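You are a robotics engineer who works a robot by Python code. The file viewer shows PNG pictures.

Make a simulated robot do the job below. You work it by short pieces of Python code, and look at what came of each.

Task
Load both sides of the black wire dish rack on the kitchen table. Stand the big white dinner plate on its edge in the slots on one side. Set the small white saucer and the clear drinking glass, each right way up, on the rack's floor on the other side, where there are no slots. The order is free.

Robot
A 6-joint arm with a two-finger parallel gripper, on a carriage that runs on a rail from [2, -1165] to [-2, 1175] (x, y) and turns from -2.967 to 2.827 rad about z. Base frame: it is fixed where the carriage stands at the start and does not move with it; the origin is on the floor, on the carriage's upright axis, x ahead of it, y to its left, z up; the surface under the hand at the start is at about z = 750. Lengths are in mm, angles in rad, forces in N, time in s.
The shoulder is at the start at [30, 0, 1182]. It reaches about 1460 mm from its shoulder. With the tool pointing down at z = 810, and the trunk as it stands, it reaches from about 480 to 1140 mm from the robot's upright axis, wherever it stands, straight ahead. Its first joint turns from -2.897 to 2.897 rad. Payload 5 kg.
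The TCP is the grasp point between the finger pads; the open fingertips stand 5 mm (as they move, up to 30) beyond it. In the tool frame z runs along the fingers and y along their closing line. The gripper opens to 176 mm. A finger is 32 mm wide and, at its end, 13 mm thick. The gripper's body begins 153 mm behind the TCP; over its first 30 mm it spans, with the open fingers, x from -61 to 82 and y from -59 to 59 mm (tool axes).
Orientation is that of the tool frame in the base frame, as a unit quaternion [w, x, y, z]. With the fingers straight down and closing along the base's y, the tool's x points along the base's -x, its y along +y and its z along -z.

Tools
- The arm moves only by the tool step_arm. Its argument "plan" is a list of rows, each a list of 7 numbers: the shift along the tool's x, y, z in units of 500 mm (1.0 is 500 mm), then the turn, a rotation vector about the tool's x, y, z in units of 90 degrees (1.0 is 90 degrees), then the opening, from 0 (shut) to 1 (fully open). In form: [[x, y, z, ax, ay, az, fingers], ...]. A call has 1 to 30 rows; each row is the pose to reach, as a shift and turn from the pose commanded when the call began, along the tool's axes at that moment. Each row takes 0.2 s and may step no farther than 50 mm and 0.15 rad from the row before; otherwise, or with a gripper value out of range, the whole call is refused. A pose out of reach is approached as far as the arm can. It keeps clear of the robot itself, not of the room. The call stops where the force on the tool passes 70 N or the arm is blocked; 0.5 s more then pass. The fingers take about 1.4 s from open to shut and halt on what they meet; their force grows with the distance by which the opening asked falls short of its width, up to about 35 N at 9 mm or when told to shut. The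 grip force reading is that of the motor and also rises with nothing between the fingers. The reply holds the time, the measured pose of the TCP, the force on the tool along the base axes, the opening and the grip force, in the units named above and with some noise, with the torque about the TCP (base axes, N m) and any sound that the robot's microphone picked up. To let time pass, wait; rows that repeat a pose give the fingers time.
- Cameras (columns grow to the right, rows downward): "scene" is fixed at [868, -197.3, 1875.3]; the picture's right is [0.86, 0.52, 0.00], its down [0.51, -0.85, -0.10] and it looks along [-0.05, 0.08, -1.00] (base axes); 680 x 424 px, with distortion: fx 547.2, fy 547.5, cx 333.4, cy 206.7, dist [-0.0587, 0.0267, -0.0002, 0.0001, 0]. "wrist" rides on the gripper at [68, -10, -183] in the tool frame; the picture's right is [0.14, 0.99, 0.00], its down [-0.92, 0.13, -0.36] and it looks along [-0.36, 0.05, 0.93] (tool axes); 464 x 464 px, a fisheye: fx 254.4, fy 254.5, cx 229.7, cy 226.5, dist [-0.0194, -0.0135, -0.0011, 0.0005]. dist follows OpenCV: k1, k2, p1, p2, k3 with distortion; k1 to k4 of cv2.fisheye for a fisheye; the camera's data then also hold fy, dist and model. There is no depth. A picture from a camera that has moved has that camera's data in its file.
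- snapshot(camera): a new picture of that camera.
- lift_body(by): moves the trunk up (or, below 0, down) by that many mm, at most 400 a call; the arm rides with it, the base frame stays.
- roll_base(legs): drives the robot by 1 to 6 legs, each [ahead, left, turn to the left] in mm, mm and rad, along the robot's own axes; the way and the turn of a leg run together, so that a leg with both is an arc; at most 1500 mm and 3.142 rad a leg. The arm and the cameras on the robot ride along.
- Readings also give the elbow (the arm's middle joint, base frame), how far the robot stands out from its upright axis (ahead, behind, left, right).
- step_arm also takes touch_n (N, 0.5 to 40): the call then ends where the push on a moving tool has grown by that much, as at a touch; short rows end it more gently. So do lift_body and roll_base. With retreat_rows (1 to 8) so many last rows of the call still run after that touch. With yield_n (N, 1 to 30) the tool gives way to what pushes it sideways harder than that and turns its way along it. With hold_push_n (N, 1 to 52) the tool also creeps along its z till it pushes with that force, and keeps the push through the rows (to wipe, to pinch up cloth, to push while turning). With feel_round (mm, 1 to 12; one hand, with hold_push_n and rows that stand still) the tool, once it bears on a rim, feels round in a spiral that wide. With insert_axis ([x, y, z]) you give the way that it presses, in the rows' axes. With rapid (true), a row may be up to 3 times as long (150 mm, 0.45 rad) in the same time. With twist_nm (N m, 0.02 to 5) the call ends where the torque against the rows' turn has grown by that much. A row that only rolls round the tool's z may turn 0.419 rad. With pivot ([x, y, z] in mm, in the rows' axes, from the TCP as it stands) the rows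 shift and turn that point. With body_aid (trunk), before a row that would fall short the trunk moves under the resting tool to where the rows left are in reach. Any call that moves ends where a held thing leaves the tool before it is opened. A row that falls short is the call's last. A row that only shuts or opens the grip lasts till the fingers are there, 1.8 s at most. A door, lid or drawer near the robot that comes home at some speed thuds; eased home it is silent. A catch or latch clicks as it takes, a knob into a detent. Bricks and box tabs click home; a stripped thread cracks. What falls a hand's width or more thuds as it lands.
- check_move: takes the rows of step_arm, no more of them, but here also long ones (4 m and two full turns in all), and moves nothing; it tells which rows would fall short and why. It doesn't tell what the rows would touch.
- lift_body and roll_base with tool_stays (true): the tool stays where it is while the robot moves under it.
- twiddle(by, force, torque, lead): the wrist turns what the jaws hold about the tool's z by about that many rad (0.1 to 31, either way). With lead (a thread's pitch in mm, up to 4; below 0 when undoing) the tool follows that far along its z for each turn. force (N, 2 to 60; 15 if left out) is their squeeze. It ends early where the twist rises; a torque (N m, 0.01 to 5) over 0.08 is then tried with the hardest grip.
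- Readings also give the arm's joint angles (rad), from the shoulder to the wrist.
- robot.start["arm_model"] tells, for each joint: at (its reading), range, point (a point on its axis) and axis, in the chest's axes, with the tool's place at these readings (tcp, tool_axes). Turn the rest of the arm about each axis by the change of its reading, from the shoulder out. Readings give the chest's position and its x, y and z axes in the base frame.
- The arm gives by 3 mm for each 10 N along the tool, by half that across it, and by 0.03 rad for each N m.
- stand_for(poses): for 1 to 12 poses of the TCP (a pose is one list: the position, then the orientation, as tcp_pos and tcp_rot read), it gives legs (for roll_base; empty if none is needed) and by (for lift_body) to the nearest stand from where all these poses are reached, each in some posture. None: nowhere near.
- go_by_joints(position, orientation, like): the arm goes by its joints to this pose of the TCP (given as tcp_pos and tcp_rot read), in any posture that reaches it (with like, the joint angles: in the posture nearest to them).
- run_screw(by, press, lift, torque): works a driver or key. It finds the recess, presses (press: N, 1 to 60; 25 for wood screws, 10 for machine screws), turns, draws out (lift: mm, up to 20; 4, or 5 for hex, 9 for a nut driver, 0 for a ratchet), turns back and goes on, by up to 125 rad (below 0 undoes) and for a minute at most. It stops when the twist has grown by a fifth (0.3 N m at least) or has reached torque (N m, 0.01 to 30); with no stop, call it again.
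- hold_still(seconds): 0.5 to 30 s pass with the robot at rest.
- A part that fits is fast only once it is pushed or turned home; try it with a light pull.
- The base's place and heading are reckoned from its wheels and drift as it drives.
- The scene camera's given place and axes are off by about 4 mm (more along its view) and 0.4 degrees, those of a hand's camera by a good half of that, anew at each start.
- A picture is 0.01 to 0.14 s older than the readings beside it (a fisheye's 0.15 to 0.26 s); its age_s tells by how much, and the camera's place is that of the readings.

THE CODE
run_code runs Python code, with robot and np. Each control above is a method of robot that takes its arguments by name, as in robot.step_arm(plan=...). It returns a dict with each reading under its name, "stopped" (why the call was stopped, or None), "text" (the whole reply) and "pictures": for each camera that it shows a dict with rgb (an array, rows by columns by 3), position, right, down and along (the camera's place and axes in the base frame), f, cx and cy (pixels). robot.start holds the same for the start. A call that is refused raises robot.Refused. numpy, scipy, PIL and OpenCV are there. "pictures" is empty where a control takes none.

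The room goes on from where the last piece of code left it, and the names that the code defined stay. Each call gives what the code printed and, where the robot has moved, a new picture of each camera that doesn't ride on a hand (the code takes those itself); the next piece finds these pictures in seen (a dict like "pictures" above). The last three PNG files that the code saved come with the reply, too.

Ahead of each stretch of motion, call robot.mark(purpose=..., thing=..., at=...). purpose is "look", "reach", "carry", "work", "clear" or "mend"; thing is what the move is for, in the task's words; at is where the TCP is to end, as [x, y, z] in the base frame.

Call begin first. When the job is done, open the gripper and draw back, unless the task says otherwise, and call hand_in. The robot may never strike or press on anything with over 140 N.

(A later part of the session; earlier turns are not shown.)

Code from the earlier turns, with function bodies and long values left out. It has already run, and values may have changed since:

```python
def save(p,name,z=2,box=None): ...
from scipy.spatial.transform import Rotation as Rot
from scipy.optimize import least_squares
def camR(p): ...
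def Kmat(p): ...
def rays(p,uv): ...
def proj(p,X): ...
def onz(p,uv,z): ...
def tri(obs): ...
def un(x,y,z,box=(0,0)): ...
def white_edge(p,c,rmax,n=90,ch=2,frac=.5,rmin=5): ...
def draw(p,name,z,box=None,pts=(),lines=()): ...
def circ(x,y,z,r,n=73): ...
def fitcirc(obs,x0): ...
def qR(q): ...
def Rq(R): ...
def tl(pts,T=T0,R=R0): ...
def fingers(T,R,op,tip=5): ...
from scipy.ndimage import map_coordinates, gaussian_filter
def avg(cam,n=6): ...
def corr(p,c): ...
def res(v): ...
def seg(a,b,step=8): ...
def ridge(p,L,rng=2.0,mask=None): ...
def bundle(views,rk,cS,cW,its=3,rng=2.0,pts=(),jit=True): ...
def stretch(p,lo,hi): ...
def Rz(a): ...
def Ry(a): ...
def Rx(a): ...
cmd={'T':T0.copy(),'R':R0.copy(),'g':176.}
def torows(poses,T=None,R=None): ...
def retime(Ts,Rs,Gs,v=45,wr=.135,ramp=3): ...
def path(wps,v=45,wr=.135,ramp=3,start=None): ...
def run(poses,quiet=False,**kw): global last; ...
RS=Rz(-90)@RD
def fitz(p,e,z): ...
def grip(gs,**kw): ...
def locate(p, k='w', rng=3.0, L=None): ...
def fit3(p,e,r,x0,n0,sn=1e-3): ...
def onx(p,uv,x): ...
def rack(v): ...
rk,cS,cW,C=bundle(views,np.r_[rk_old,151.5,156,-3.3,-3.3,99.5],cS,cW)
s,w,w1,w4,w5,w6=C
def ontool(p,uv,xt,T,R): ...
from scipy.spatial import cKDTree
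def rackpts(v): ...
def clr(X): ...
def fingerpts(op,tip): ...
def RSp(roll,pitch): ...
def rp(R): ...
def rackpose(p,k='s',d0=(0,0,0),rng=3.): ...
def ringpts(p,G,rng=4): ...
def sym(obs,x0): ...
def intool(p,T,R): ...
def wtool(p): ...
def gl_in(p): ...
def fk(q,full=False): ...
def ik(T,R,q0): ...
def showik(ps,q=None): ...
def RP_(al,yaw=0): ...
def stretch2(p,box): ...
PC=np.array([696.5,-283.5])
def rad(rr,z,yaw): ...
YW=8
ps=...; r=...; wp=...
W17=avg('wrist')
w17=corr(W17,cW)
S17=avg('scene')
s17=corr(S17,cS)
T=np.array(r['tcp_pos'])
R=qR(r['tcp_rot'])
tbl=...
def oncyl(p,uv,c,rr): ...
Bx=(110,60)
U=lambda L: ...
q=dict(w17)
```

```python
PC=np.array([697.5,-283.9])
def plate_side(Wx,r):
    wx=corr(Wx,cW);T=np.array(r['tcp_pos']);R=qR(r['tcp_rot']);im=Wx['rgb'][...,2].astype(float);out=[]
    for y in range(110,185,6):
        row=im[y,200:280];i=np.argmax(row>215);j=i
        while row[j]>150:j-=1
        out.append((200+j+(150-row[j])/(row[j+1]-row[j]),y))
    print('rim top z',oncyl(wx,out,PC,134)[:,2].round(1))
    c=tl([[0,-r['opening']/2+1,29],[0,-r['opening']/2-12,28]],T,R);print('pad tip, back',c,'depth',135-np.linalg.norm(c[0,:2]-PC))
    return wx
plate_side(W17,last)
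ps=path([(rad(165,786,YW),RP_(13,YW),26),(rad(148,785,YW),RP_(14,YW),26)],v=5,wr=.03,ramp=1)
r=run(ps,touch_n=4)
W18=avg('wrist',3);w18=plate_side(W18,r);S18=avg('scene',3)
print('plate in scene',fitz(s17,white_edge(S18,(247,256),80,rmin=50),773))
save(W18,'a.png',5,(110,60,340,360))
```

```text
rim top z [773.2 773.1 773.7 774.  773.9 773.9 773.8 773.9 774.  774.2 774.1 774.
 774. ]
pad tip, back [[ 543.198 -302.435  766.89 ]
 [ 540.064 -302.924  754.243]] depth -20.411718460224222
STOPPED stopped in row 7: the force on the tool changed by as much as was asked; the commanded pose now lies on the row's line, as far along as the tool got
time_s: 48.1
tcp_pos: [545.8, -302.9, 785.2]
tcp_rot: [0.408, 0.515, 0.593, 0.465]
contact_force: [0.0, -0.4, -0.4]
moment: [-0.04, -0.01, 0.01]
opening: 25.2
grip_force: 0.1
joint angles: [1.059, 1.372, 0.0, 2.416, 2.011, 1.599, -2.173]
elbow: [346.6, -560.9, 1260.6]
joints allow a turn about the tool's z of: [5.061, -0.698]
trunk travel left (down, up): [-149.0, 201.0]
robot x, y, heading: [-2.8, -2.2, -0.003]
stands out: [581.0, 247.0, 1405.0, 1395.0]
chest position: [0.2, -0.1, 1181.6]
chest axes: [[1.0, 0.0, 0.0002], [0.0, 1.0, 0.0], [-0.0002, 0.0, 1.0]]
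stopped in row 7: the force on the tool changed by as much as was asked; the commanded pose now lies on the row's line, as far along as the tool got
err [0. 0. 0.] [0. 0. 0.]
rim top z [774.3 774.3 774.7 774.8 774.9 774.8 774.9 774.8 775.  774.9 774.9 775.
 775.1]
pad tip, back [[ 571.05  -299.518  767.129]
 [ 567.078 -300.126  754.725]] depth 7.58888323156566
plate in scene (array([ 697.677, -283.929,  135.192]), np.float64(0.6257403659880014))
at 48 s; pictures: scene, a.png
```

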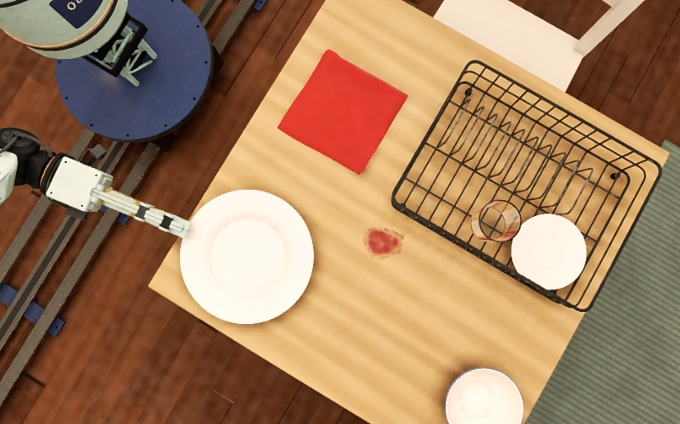

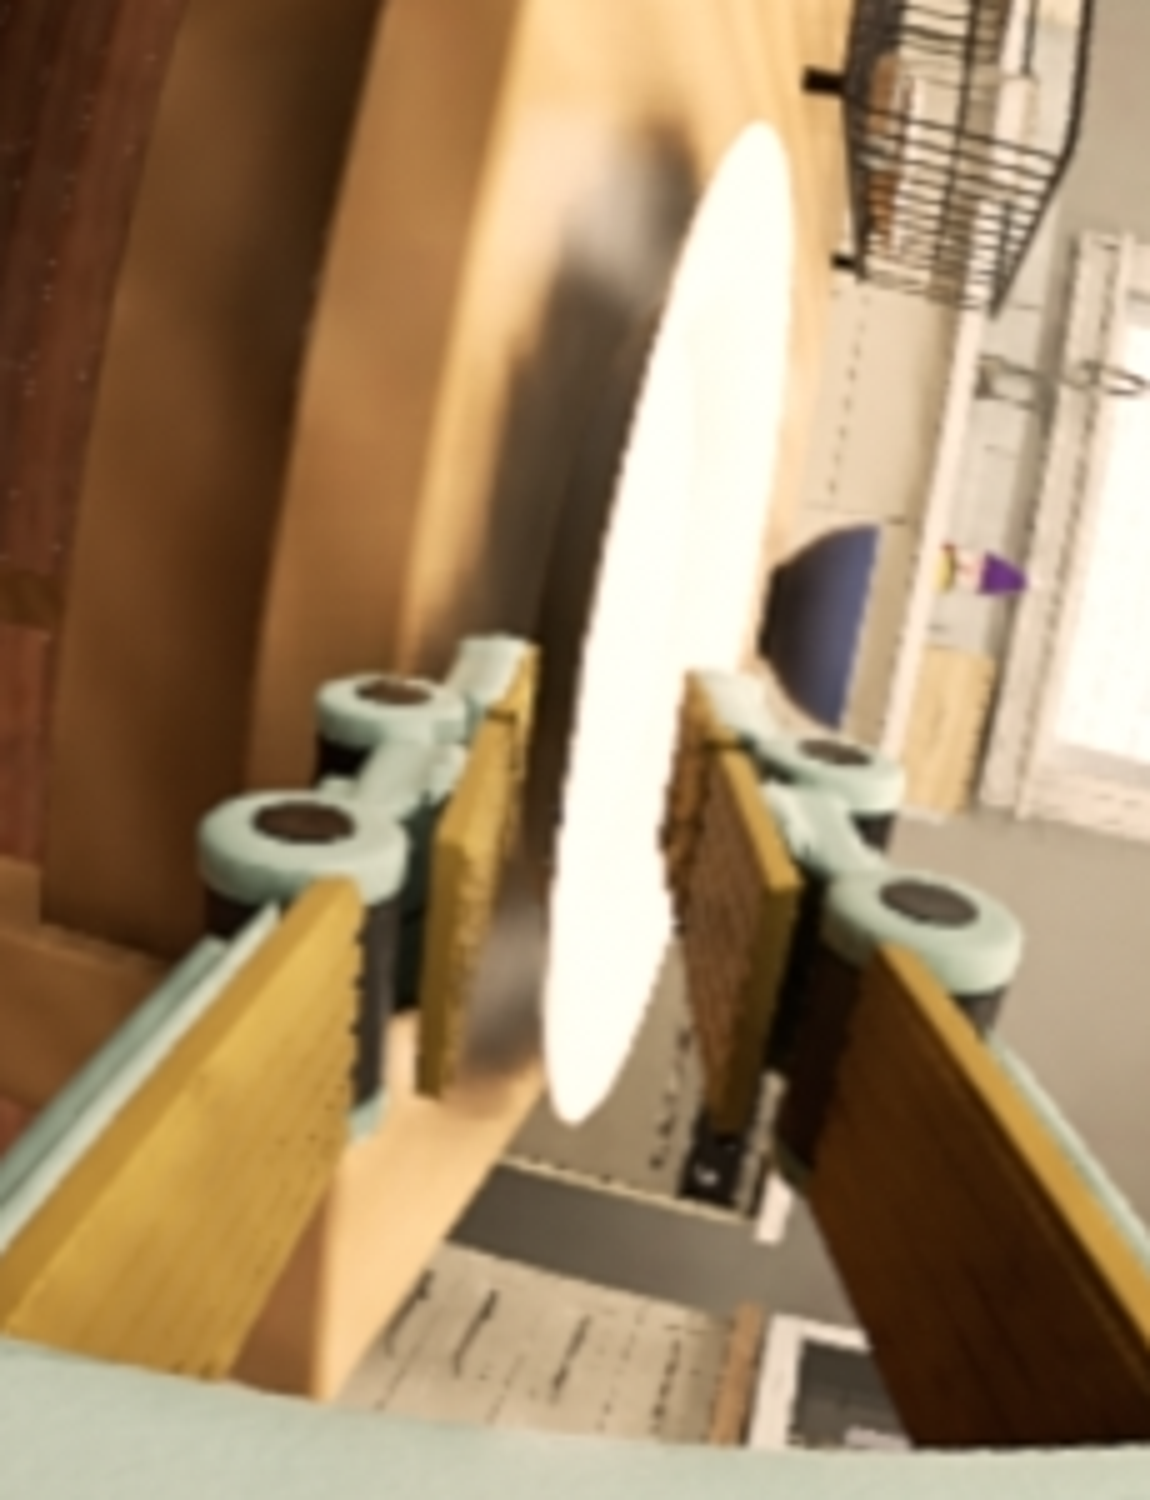

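```python
u=np.array([np.cos(np.radians(YW)),np.sin(np.radians(YW)),0]);Z=np.array([0,0,1.])
Tc=cmd['T'].copy();Rc=cmd['R']
r=run([(Tc+u*a-Z*b,Rc,26) for a,b in((2,1),(6,2),(10,2.3),(14,2.3),(16,2.3))])
W19=avg('wrist',3);w19=plate_side(W19,r);S19=avg('scene',3)
print('plate in scene',fitz(s17,white_edge(S19,(247,256),80,rmin=50),773))
save(W19,'a.png',5,(110,60,340,360))
```

```text
time_s: 49.5
tcp_pos: [562.5, -302.1, 783.9]
tcp_rot: [0.407, 0.514, 0.595, 0.465]
contact_force: [-1.0, 0.5, 2.5]
moment: [0.04, 0.08, 0.02]
opening: 24.5
grip_force: 0.0
joint angles: [1.021, 1.367, 0.0, 2.403, 2.042, 1.607, -2.145]
elbow: [366.5, -549.8, 1271.8]
joints allow a turn about the tool's z of: [5.061, -0.873]
trunk travel left (down, up): [-149.0, 201.0]
robot x, y, heading: [-2.8, -2.2, -0.003]
stands out: [598.0, 247.0, 1405.0, 1395.0]
chest position: [0.3, -0.0, 1181.6]
chest axes: [[1.0, 0.0001, 0.0001], [-0.0001, 1.0, -0.0001], [-0.0001, 0.0001, 1.0]]
err [ 0.856 -1.427  1.   ] [-0.094  0.108  0.239]
rim top z [775.  775.1 775.3 775.4 775.4 775.6 775.5 775.4 775.3 775.6 775.7 775.3
 775.4]
pad tip, back [[ 587.783 -298.628  766.115]
 [ 583.79  -299.273  753.72 ]] depth 24.298675314396974
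plate in scene (array([ 697.766, -283.93 ,  135.144]), np.float64(2.280137595802993))
at 49 s; pictures: scene, a.png
```

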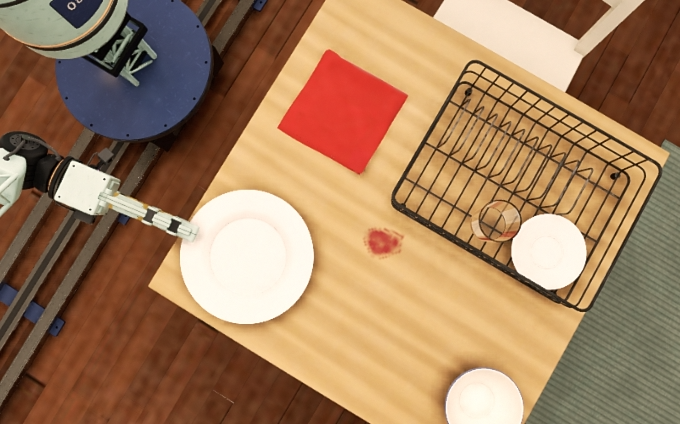

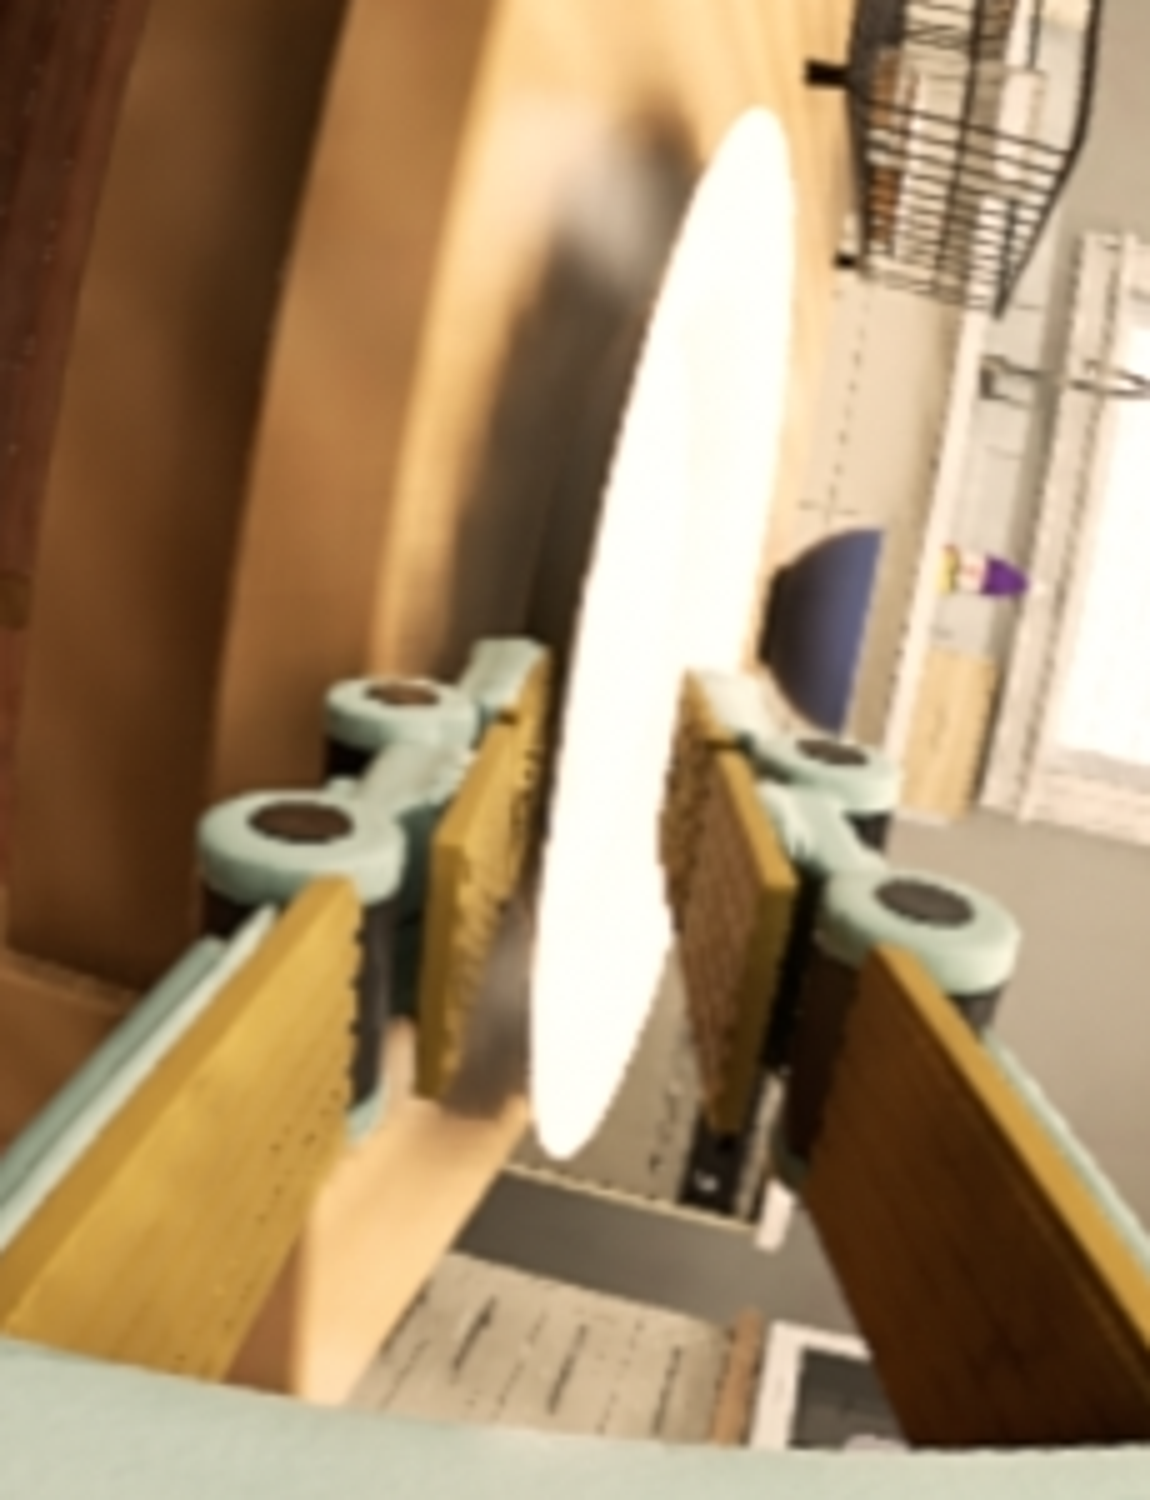

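```python
Tc=cmd['T'].copy()
r=run([(Tc+u*3+Z*.8,RP_(14.7,YW),26),(Tc+u*7+Z*1.4,RP_(15.2,YW),26),(Tc+u*9+Z*1.6,RP_(15.3,YW),26)])
W20=avg('wrist',3);w20=plate_side(W20,r);S20=avg('scene',3)
print('plate in scene',fitz(s17,white_edge(S20,(247,256),80,rmin=50),773))
save(W20,'a.png',5,(110,60,340,360))
```

```text
time_s: 50.4
tcp_pos: [570.5, -298.6, 785.3]
tcp_rot: [0.396, 0.523, 0.601, 0.456]
contact_force: [-0.1, 0.8, 3.0]
moment: [-0.01, 0.03, -0.01]
opening: 24.5
grip_force: 0.1
joint angles: [0.995, 1.342, 0.0, 2.41, 2.082, 1.583, -2.117]
elbow: [381.9, -537.2, 1285.7]
joints allow a turn about the tool's z of: [5.061, -0.873]
trunk travel left (down, up): [-149.0, 201.0]
robot x, y, heading: [-2.8, -2.2, -0.003]
stands out: [607.0, 247.0, 1405.0, 1395.0]
chest position: [0.3, -0.0, 1181.6]
chest axes: [[1.0, 0.0001, 0.0001], [-0.0001, 1.0, -0.0001], [-0.0001, 0.0001, 1.0]]
err [-0.057  0.821  0.8  ] [ 0.004  0.376 -0.018]
rim top z [773.5 773.9 774.2 774.4 774.4 774.4 774.6 774.7 774.5 774.6 774.6 774.8
 774.8]
pad tip, back [[ 595.14  -295.126  766.635]
 [ 590.707 -295.736  754.388]] depth 32.02573656369434
plate in scene (array([ 697.713, -283.941,  135.183]), np.float64(2.7168636160389408))
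at 50 s; pictures: scene, a.png
```

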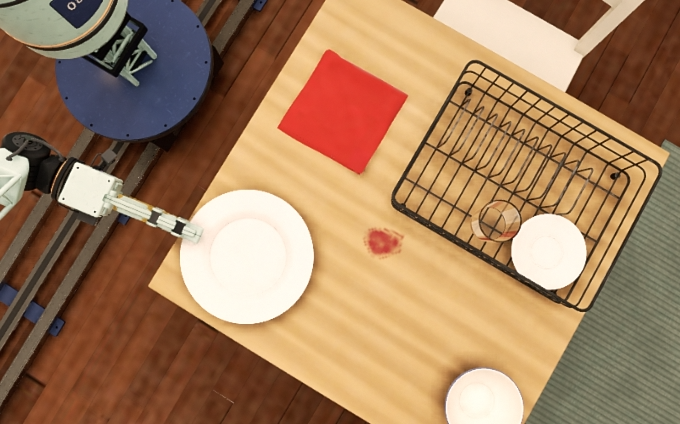

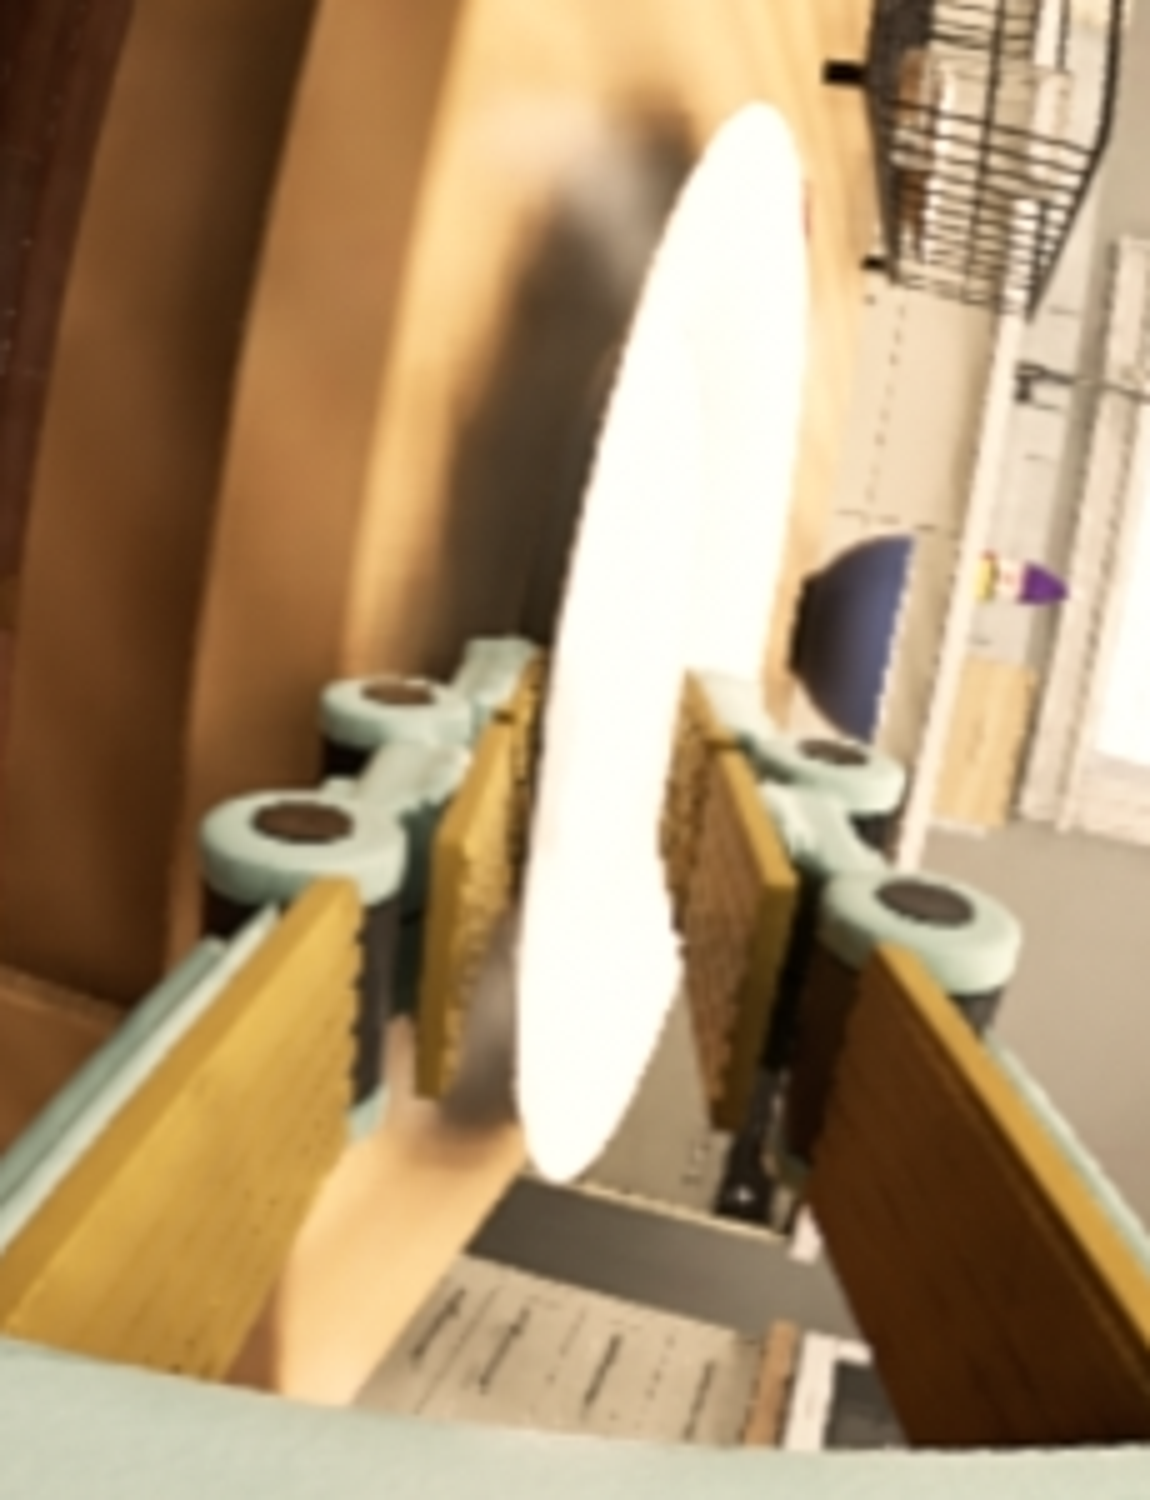

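```python
def outline(p,th=200):
    im=p['rgb'].astype(float);m=(im.min(2)>th).astype(np.uint8);return m
def plate_pts(p,c,n,rr=135,rng=6,N=120,drop=40):
    n=np.array(n,float);a=np.cross(n,[.3,.5,.8]);a/=np.linalg.norm(a);b=np.cross(n,a);t=np.linspace(0,2*np.pi,N,endpoint=False)
    L=np.array(c)+rr*(np.outer(np.cos(t),a)+np.outer(np.sin(t),b));u_=proj(p,L);tt=np.roll(u_,-1,0)-np.roll(u_,1,0);nn=np.c_[tt[:,1],-tt[:,0]];nn/=np.linalg.norm(nn,axis=1)[:,None]
    if ((u_-u_.mean(0))*nn).sum()<0: nn=-nn
    o=np.arange(-rng-2.5,rng+2.5,.1);Q=u_[:,None]+o[None,:,None]*nn[:,None];V=map_coordinates(p['rgb'][...,2].astype(float),[Q[...,1],Q[...,0]],order=1,mode='nearest')
    g=V[:,15:-35]-V[:,35:-15];j=g.argmax(1)+25;ar=np.arange(N);ok=(g.max(1)>drop)&(V[ar,j-25]>190)&(j>27)&(j<len(o)-28)
    return Q[ar,j][ok],L
e,L=plate_pts(w20,[*PC,775],[0,0,1.]);e=e[~((e[:,0]>235)&(e[:,1]>188)&(e[:,1]<252))]
print(fit3(w20,e,135,[*PC,775],[0,0,1.],1.))
T=np.array(r['tcp_pos']);R=qR(r['tcp_rot'])
draw(w20,'a.png',8,(160,70,290,310),e,[L]+fingers(T,R,24.5,28));draw(corr(S20,cS),'b.png',12,(130,190,230,270),lines=[L]+fingers(T,R,24.5,28))
```

```text
(array([ 700.842, -283.85 ,  774.173]), array([-0.001,  0.005,  1.   ]), np.float64(1.663107843301965))
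at 50 s; pictures: a.png, b.png
```

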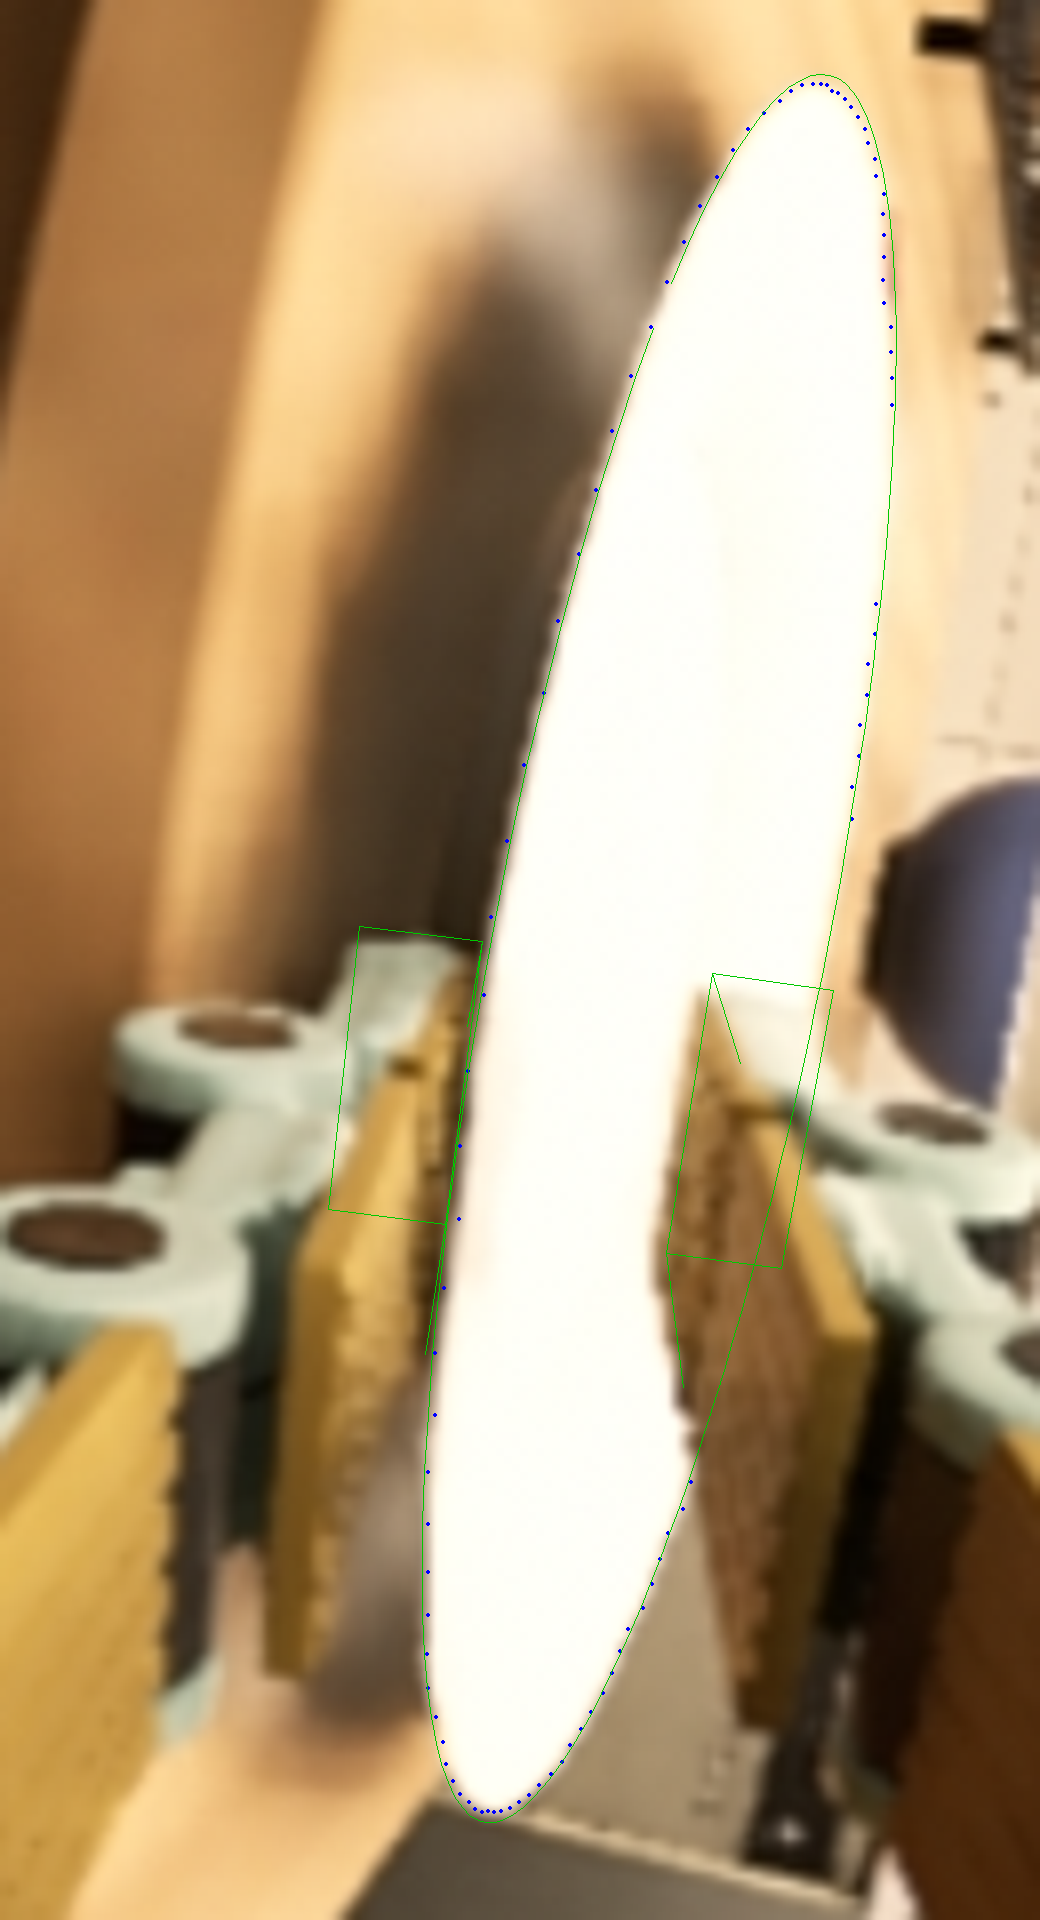

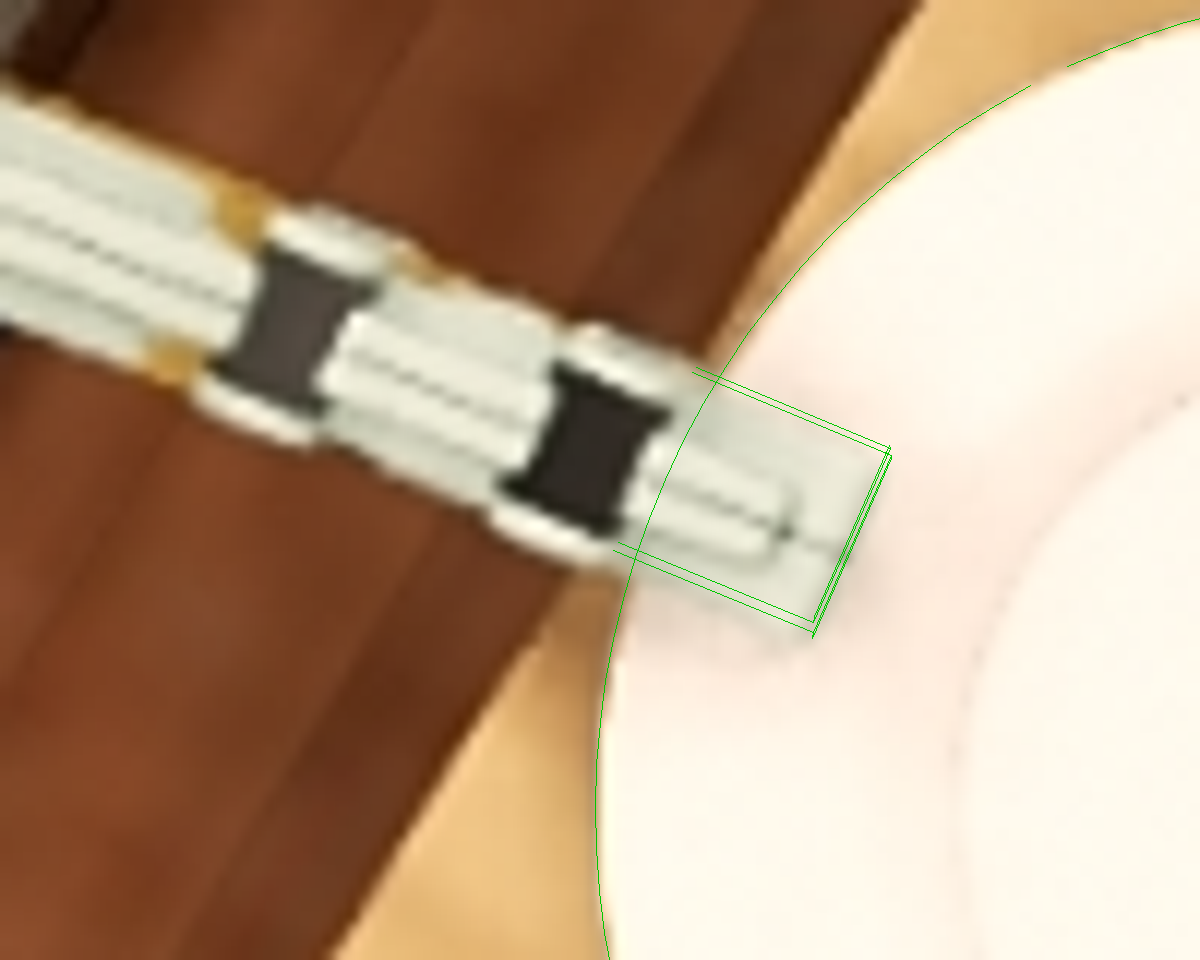

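```python
r=grip([16,0,0])
W21=avg('wrist',3);w21=corr(W21,cW);S21=avg('scene',3)
T=np.array(r['tcp_pos']);R=qR(r['tcp_rot'])
def fitplate(p,c,n,rng=8,show=None,mask=None):
    c=np.array(c,float);n=np.array(n,float)/np.linalg.norm(n)
    for it in range(3):
        e,L=plate_pts(p,c,n,rng=rng if it==0 else 3)
        if mask: e=e[~mask(e)]
        a=np.cross(n,[.3,.5,.8]);a/=np.linalg.norm(a);b=np.cross(n,a);t=np.linspace(0,2*np.pi,1500);C0=135*(np.outer(np.cos(t),a)+np.outer(np.sin(t),b))
        def res(v):
            uu=proj(p,v[:3]+Rot.from_rotvec(np.radians(v[3]*a+v[4]*b)).apply(C0));d,i=cKDTree(uu).query(e);tg=np.gradient(uu,axis=0)[i];tg/=np.linalg.norm(tg,axis=1)[:,None];df=e-uu[i];return df[:,0]*tg[:,1]-df[:,1]*tg[:,0]
        f=least_squares(res,np.r_[c,0,0],loss='cauchy',f_scale=.7);c=f.x[:3];n=Rot.from_rotvec(np.radians(f.x[3]*a+f.x[4]*b)).apply(n)
    if show: draw(p,show[0],show[1],show[2],e,[plate_pts(p,c,n)[1]])
    return c,n,len(e),round(float(np.median(abs(f.fun))),2)
fm=lambda e:(e[:,1]>186)&(e[:,1]<240)&(e[:,0]>228)
c,n,k,er=fitplate(w21,[*PC,778],Rz(YW)@Ry(3)@Z,show=('a.png',5,(110,50,340,350)),mask=fm);print(c,n,k,er)
ct,nt=R.T@(c-T),R.T@n;print('in tool',ct,nt,np.degrees(np.arctan2(-nt[2],nt[1])))
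print('plate in scene',fitz(s17,white_edge(S21,(247,256),80,rmin=50),778))
```

```text
time_s: 51.5
tcp_pos: [571.2, -300.3, 783.1]
tcp_rot: [0.396, 0.525, 0.601, 0.455]
contact_force: [-0.1, -0.2, 0.4]
mean force: [-0.06, -0.02, -0.25]
moment: [0.03, 0.05, -0.04]
opening: 3.4
grip_force: 29.8
joint angles: [0.993, 1.342, 0.0, 2.41, 2.086, 1.583, -2.115]
elbow: [380.1, -539.1, 1284.6]
joints allow a turn about the tool's z of: [5.061, -0.873]
trunk travel left (down, up): [-149.0, 201.0]
robot x, y, heading: [-2.8, -2.2, -0.003]
stands out: [603.0, 247.0, 1405.0, 1395.0]
chest position: [0.5, -0.2, 1181.6]
chest axes: [[1.0, 0.0, -0.0001], [0.0, 1.0, 0.0], [0.0001, 0.0, 1.0]]
err [ 0.643 -0.879 -1.4  ] [ 0.027  0.54  -0.201]
[ 702.24  -283.587  776.727] [0.033 0.009 0.999] 84 0.21
in tool [ -1.234  29.907 128.823] [ 0.007  0.971 -0.24 ] 13.893527419728253
plate in scene (array([ 698.534, -283.947,  135.27 ]), np.float64(2.9877774936600336))
at 52 s; pictures: scene, a.png
```

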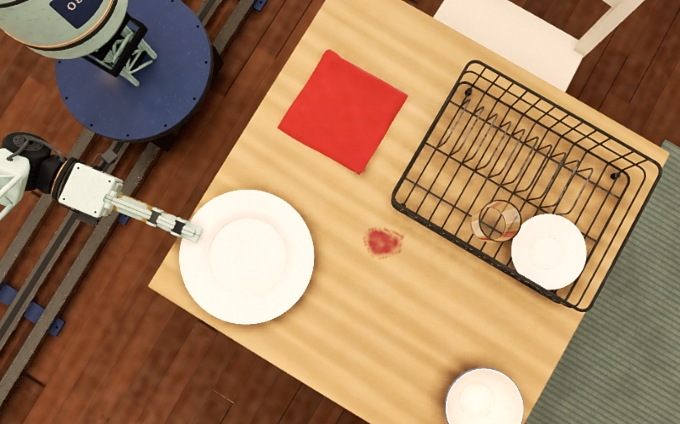

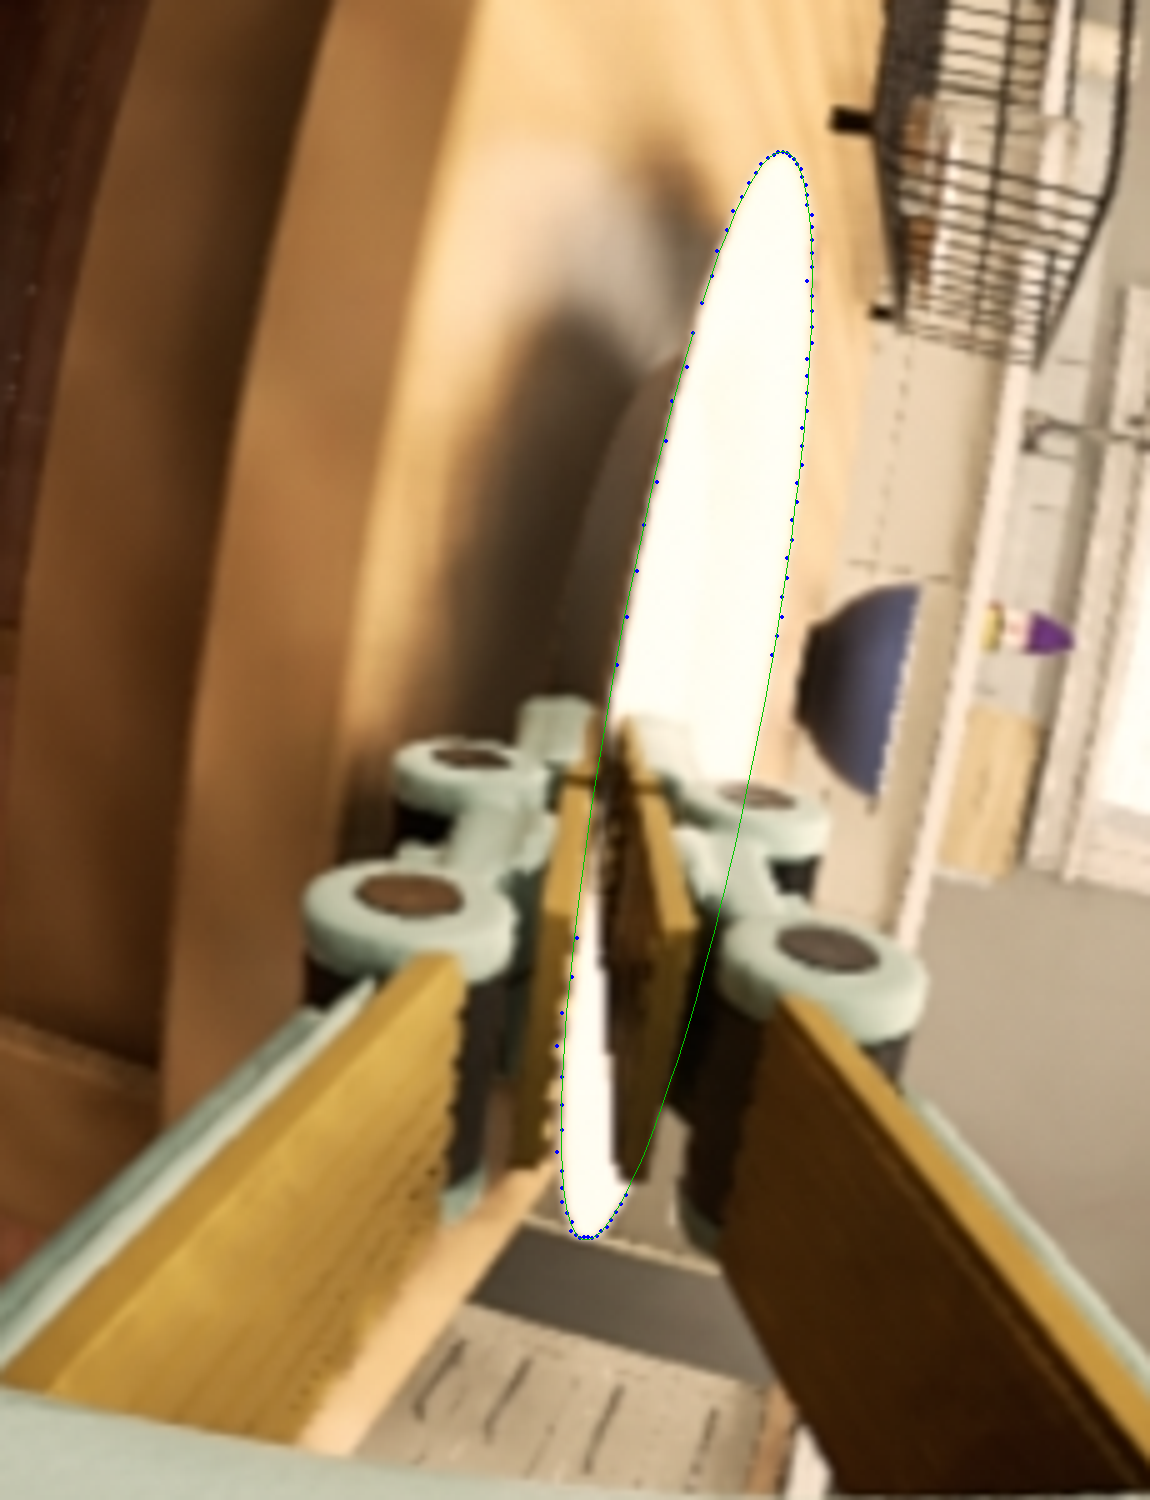

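```python
prof=np.array([[135,-1],[135,3],[92,13],[80,25]])
def plate_cloud(c,n,step=4.):
    n=np.array(n,float);a=np.cross(n,[.3,.5,.8]);a/=np.linalg.norm(a);b=np.cross(n,a);out=[]
    pr=np.vstack([seg([92,8],[134,-1],12),seg([135,0],[135,2.5],3),seg([134,3],[92,13],16),seg([92,13],[80,24.5],10),seg([80,24.5],[1,24.5],24)])
    for rr,h in pr:
        t=np.linspace(0,2*np.pi,int(2*np.pi*rr/step)+4);out.append(c+rr*(np.outer(np.cos(t),a)+np.outer(np.sin(t),b))-h*n)
    return np.vstack(out)
ct=np.array([-1.2,29.4,127.]);PCL=plate_cloud(ct,nt)
dn=np.array([0,-nt[2],nt[1]]);far=ct+135*dn
F0=tl([far],cmd['T'],cmd['R'])[0];z0=tl(PCL,cmd['T'],cmd['R'])[:,2].min();print(F0,z0)
Ts=[];Rs=[]
for k in np.linspace(0,1,200):
    Rk=RP_(15.3+k*(98-15.3),YW+k*(62-YW));Tk=F0-Rk@far;Tk[2]=z0+(757-z0)*min(1,k*2.5)-(PCL@Rk[2]).min();Ts.append(Tk);Rs.append(Rk)
ps=retime(np.array(Ts),Rot.from_matrix(np.array(Rs)),np.zeros(200),v=32,wr=.125,ramp=4)
q=showik(ps);chk=robot.check_move(plan=torows(ps))['text'];print(len(ps),chk)
```

```text
[ 833.356 -263.698  776.033] 752.8215078003534
[ 571. -302.  788.] [ 1.    1.32  0.    2.41  2.07  1.55 -2.1 ] wrist [ 255. -351.  882.] elb [ 376. -539. 1298.] 
[ 574. -311.  799.] [ 1.    1.26  0.    2.41  2.06  1.46 -2.06] wrist [ 264. -368.  909.] elb [ 369. -533. 1339.] 
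[ 579. -323.  815.] [ 1.    1.16  0.    2.39  2.04  1.32 -1.97] wrist [ 282. -393.  948.] elb [ 361. -518. 1397.] 
[ 588. -336.  834.] [ 0.99  1.06  0.    2.36  1.99  1.17 -1.86] wrist [ 308. -420.  993.] elb [ 355. -492. 1458.] 
[ 599. -348.  852.] [ 0.96  0.97  0.    2.31  1.92  1.02 -1.73] wrist [ 339. -443. 1037.] elb [ 352. -462. 1509.] 
[ 613. -358.  872.] [ 0.93  0.9   0.    2.26  1.81  0.9  -1.59] wrist [ 375. -461. 1081.] elb [ 351. -429. 1552.] 
[ 628. -365.  892.] [ 0.89  0.83  0.    2.2   1.68  0.79 -1.42] wrist [ 413. -473. 1123.] elb [ 352. -397. 1585.] 
[ 645. -370.  912.] [ 0.85  0.78  0.    2.13  1.51  0.7  -1.22] wrist [ 454. -480. 1162.] elb [ 355. -367. 1610.] 
[ 663. -373.  930.] [ 0.8   0.75  0.    2.06  1.31  0.65 -1.01] wrist [ 498. -481. 1199.] elb [ 361. -340. 1628.] 
[ 682. -373.  947.] [ 0.75  0.72  0.    1.99  1.08  0.61 -0.78] wrist [ 543. -476. 1232.] elb [ 369. -314. 1641.] 
[ 702. -371.  963.] [ 0.69  0.7   0.    1.92  0.86  0.61 -0.55] wrist [ 589. -465. 1262.] elb [ 380. -291. 1648.] 
[ 723. -365.  977.] [ 0.64  0.69  0.    1.85  0.64  0.63 -0.35] wrist [ 635. -447. 1288.] elb [ 393. -268. 1652.] 
[ 743. -357.  990.] [ 0.58  0.69  0.    1.78  0.45  0.66 -0.17] wrist [ 680. -423. 1310.] elb [ 407. -245. 1653.] 
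[ 762. -346. 1000.] [ 0.52  0.7   0.    1.72  0.28  0.71 -0.03] wrist [ 723. -393. 1327.] elb [ 423. -223. 1651.] 
[ 781. -332. 1009.] [0.45 0.7  0.   1.67 0.14 0.75 0.09] wrist [ 762. -357. 1340.] elb [ 439. -200. 1648.] 
[ 798. -316. 1015.] [0.39 0.71 0.   1.62 0.01 0.8  0.19] wrist [ 797. -317. 1348.] elb [ 455. -176. 1643.] 
[ 810. -300. 1019.] [ 0.34  0.72  0.    1.59 -0.09  0.84  0.26] wrist [ 822. -280. 1351.] elb [ 468. -155. 1638.] 
[ 818. -289. 1021.] [ 0.3   0.73  0.    1.58 -0.16  0.86  0.3 ] wrist [ 837. -254. 1351.] elb [ 476. -140. 1635.] 
[ 820. -285. 1021.] [ 0.29  0.73  0.    1.57 -0.18  0.87  0.31] wrist [ 842. -245. 1351.] elb [ 479. -135. 1634.] 
19 every row is in reach
at 52 s; pictures: scene
```

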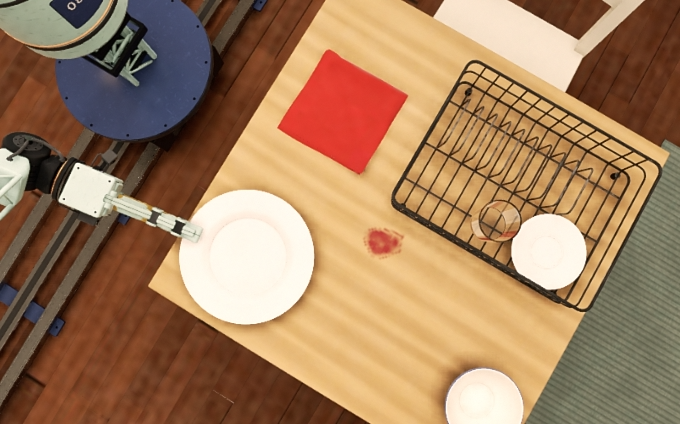

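```python
Ts=[];Rs=[]
for k in np.linspace(0,1,200):
    ky=(np.hypot(k,.2)-.2)/(np.hypot(1,.2)-.2)
    Rk=RP_(15.3+k*(98-15.3),YW+ky*(68-YW));Tk=F0-Rk@far;Tk[2]=z0+(758-z0)*min(1,k*2.5)-(PCL@Rk[2]).min();Ts.append(Tk);Rs.append(Rk)
ps=retime(np.array(Ts),Rot.from_matrix(np.array(Rs)),np.zeros(200),v=28,wr=.11,ramp=4)
chk=robot.check_move(plan=torows(ps))['text'];print(len(ps),chk)
robot.mark(purpose='carry',thing='big white dinner plate',at=[985,125,1033])
if chk.startswith('every'):
    r=run(ps)
    W22=avg('wrist',2)
    c,n,k,er=fitplate(wtool(W22),ct,nt,rng=10,show=('a.png',4,(110,30,340,350)),mask=fm);print('in tool',c,n,k,er,np.degrees(np.arctan2(-n[2],n[1])))
    print('lowest',tl(plate_cloud(c,n),np.array(r['tcp_pos']),qR(r['tcp_rot']))[:,2].min())
```

```text
22 every row is in reach
time_s: 56.4
tcp_pos: [824.0, -287.5, 1020.0]
tcp_rot: [-0.015, 0.19, 0.979, -0.069]
contact_force: [-0.2, 1.1, -5.6]
moment: [0.01, -0.04, 0.04]
opening: 2.9
grip_force: 29.8
joint angles: [0.293, 0.738, 0.0, 1.567, -0.185, 0.862, 0.213]
elbow: [481.0, -139.6, 1631.8]
joints allow a turn about the tool's z of: [2.793, -3.142]
trunk travel left (down, up): [-149.0, 201.0]
robot x, y, heading: [-2.8, -2.2, -0.003]
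stands out: [907.0, 247.0, 1405.0, 1395.0]
chest position: [0.5, -0.1, 1181.6]
chest axes: [[1.0, 0.0, -0.0001], [0.0, 1.0, 0.0], [0.0001, 0.0, 1.0]]
err [ 1.235 -0.793 -2.394] [-0.023  0.204  0.021]
in tool [ -1.2  29.4 127. ] [ 0.007  0.971 -0.24 ] 59 1.4 13.893527419728253
lowest 755.5614037462456
at 56 s; pictures: scene, a.png
```

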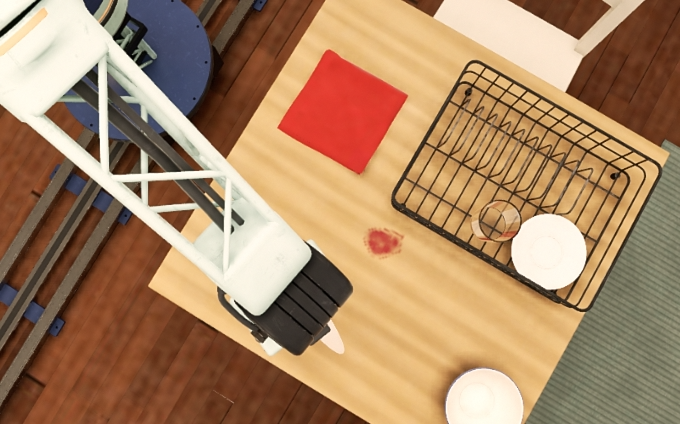

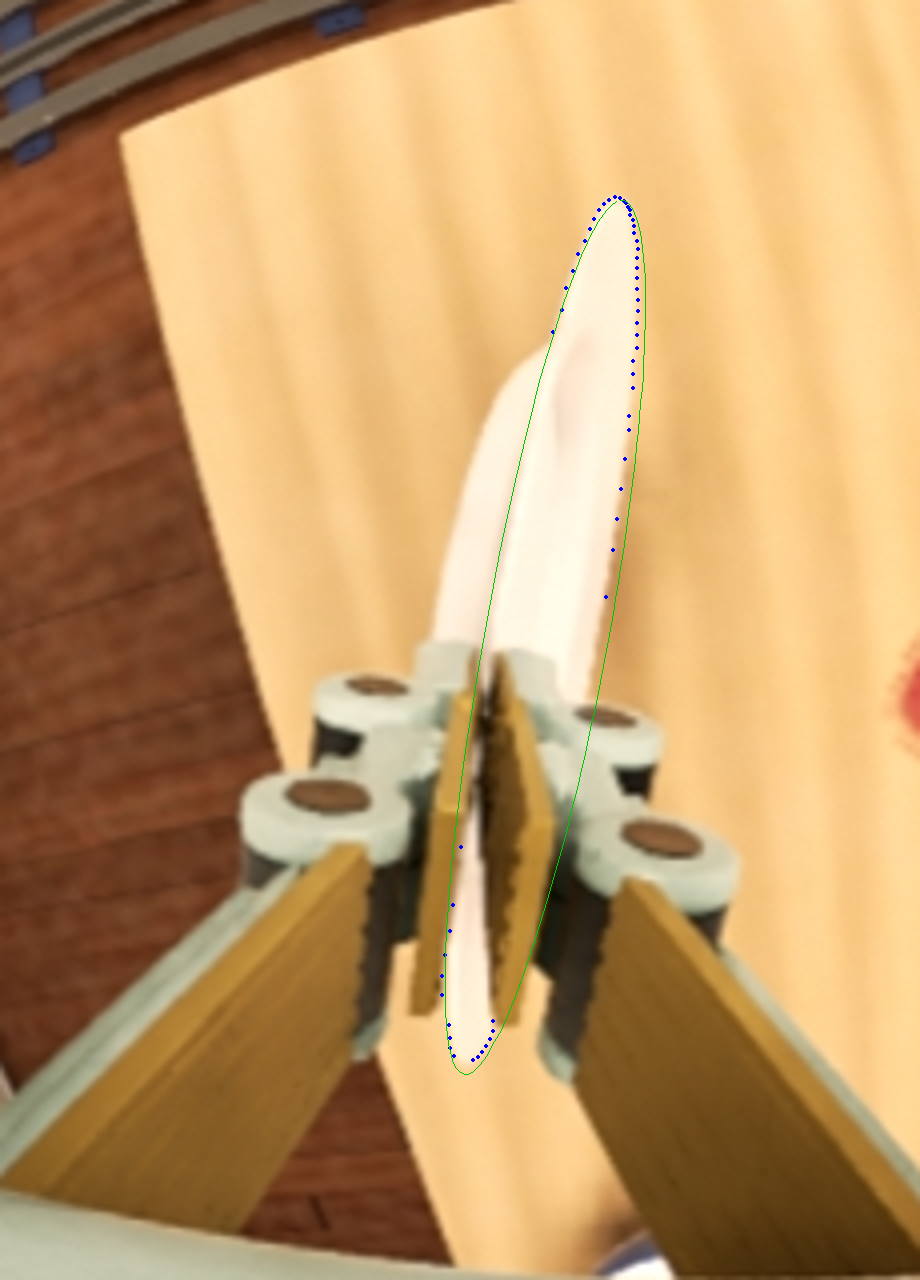

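```python
def fitplate(p,c,n,rng=8,show=None,mask=None):
    c=np.array(c,float);n=np.array(n,float)/np.linalg.norm(n)
    for it in range(3):
        e,L=plate_pts(p,c,n,rng=rng if it==0 else 3,N=200,drop=30)
        if mask: e=e[~mask(e)]
        for j in range(8):
            a=np.cross(n,[.3,.5,.8]);a/=np.linalg.norm(a);b=np.cross(n,a);t=np.linspace(0,2*np.pi,1500);C0=135*(np.outer(np.cos(t),a)+np.outer(np.sin(t),b))
            uu=proj(p,c+C0);d,i=cKDTree(uu).query(e);tg=np.gradient(uu,axis=0)[i];tg/=np.linalg.norm(tg,axis=1)[:,None]
            def res(v):
                df=e-proj(p,c+v[:3]-1+Rot.from_rotvec(np.radians((v[3]-1)*a+(v[4]-1)*b)).apply(C0[i]));return df[:,0]*tg[:,1]-df[:,1]*tg[:,0]
            f=least_squares(res,np.ones(5),loss='cauchy',f_scale=1.5 if j<3 else .6,diff_step=1e-3);c=c+f.x[:3]-1;n=Rot.from_rotvec(np.radians((f.x[3]-1)*a+(f.x[4]-1)*b)).apply(n)
    if show: draw(p,show[0],show[1],show[2],e,[plate_pts(p,c,n)[1],plate_pts(p,c-24*n,n,80)[1]])
    return c,n,len(e),round(float(np.median(abs(f.fun))),2)
W23=avg('wrist',2)
for Wx in(W21,W22,W23):
    c,n,k,er=fitplate(wtool(Wx),ct,nt,rng=6,show=('a.png',5,(150,50,320,320)),mask=fm);print('in tool',c,n,k,er,np.degrees(np.arctan2(-n[2],n[1])),np.linalg.norm(c))
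print('lowest',tl(plate_cloud(c,n),np.array(r['tcp_pos']),qR(r['tcp_rot']))[:,2].min())
```

```text
in tool [ -0.855  30.566 127.815] [ 0.005  0.97  -0.243] 141 0.2 14.073698194434973 131.42213041784044
in tool [  0.426  27.535 129.608] [ 0.005  0.975 -0.222] 130 0.22 12.811481715280335 132.5017783014226
in tool [  0.426  27.533 129.85 ] [ 0.005  0.975 -0.222] 127 0.23 12.824186130418408 132.73739691124138
lowest 752.8221310254767
at 56 s; pictures: a.png
```

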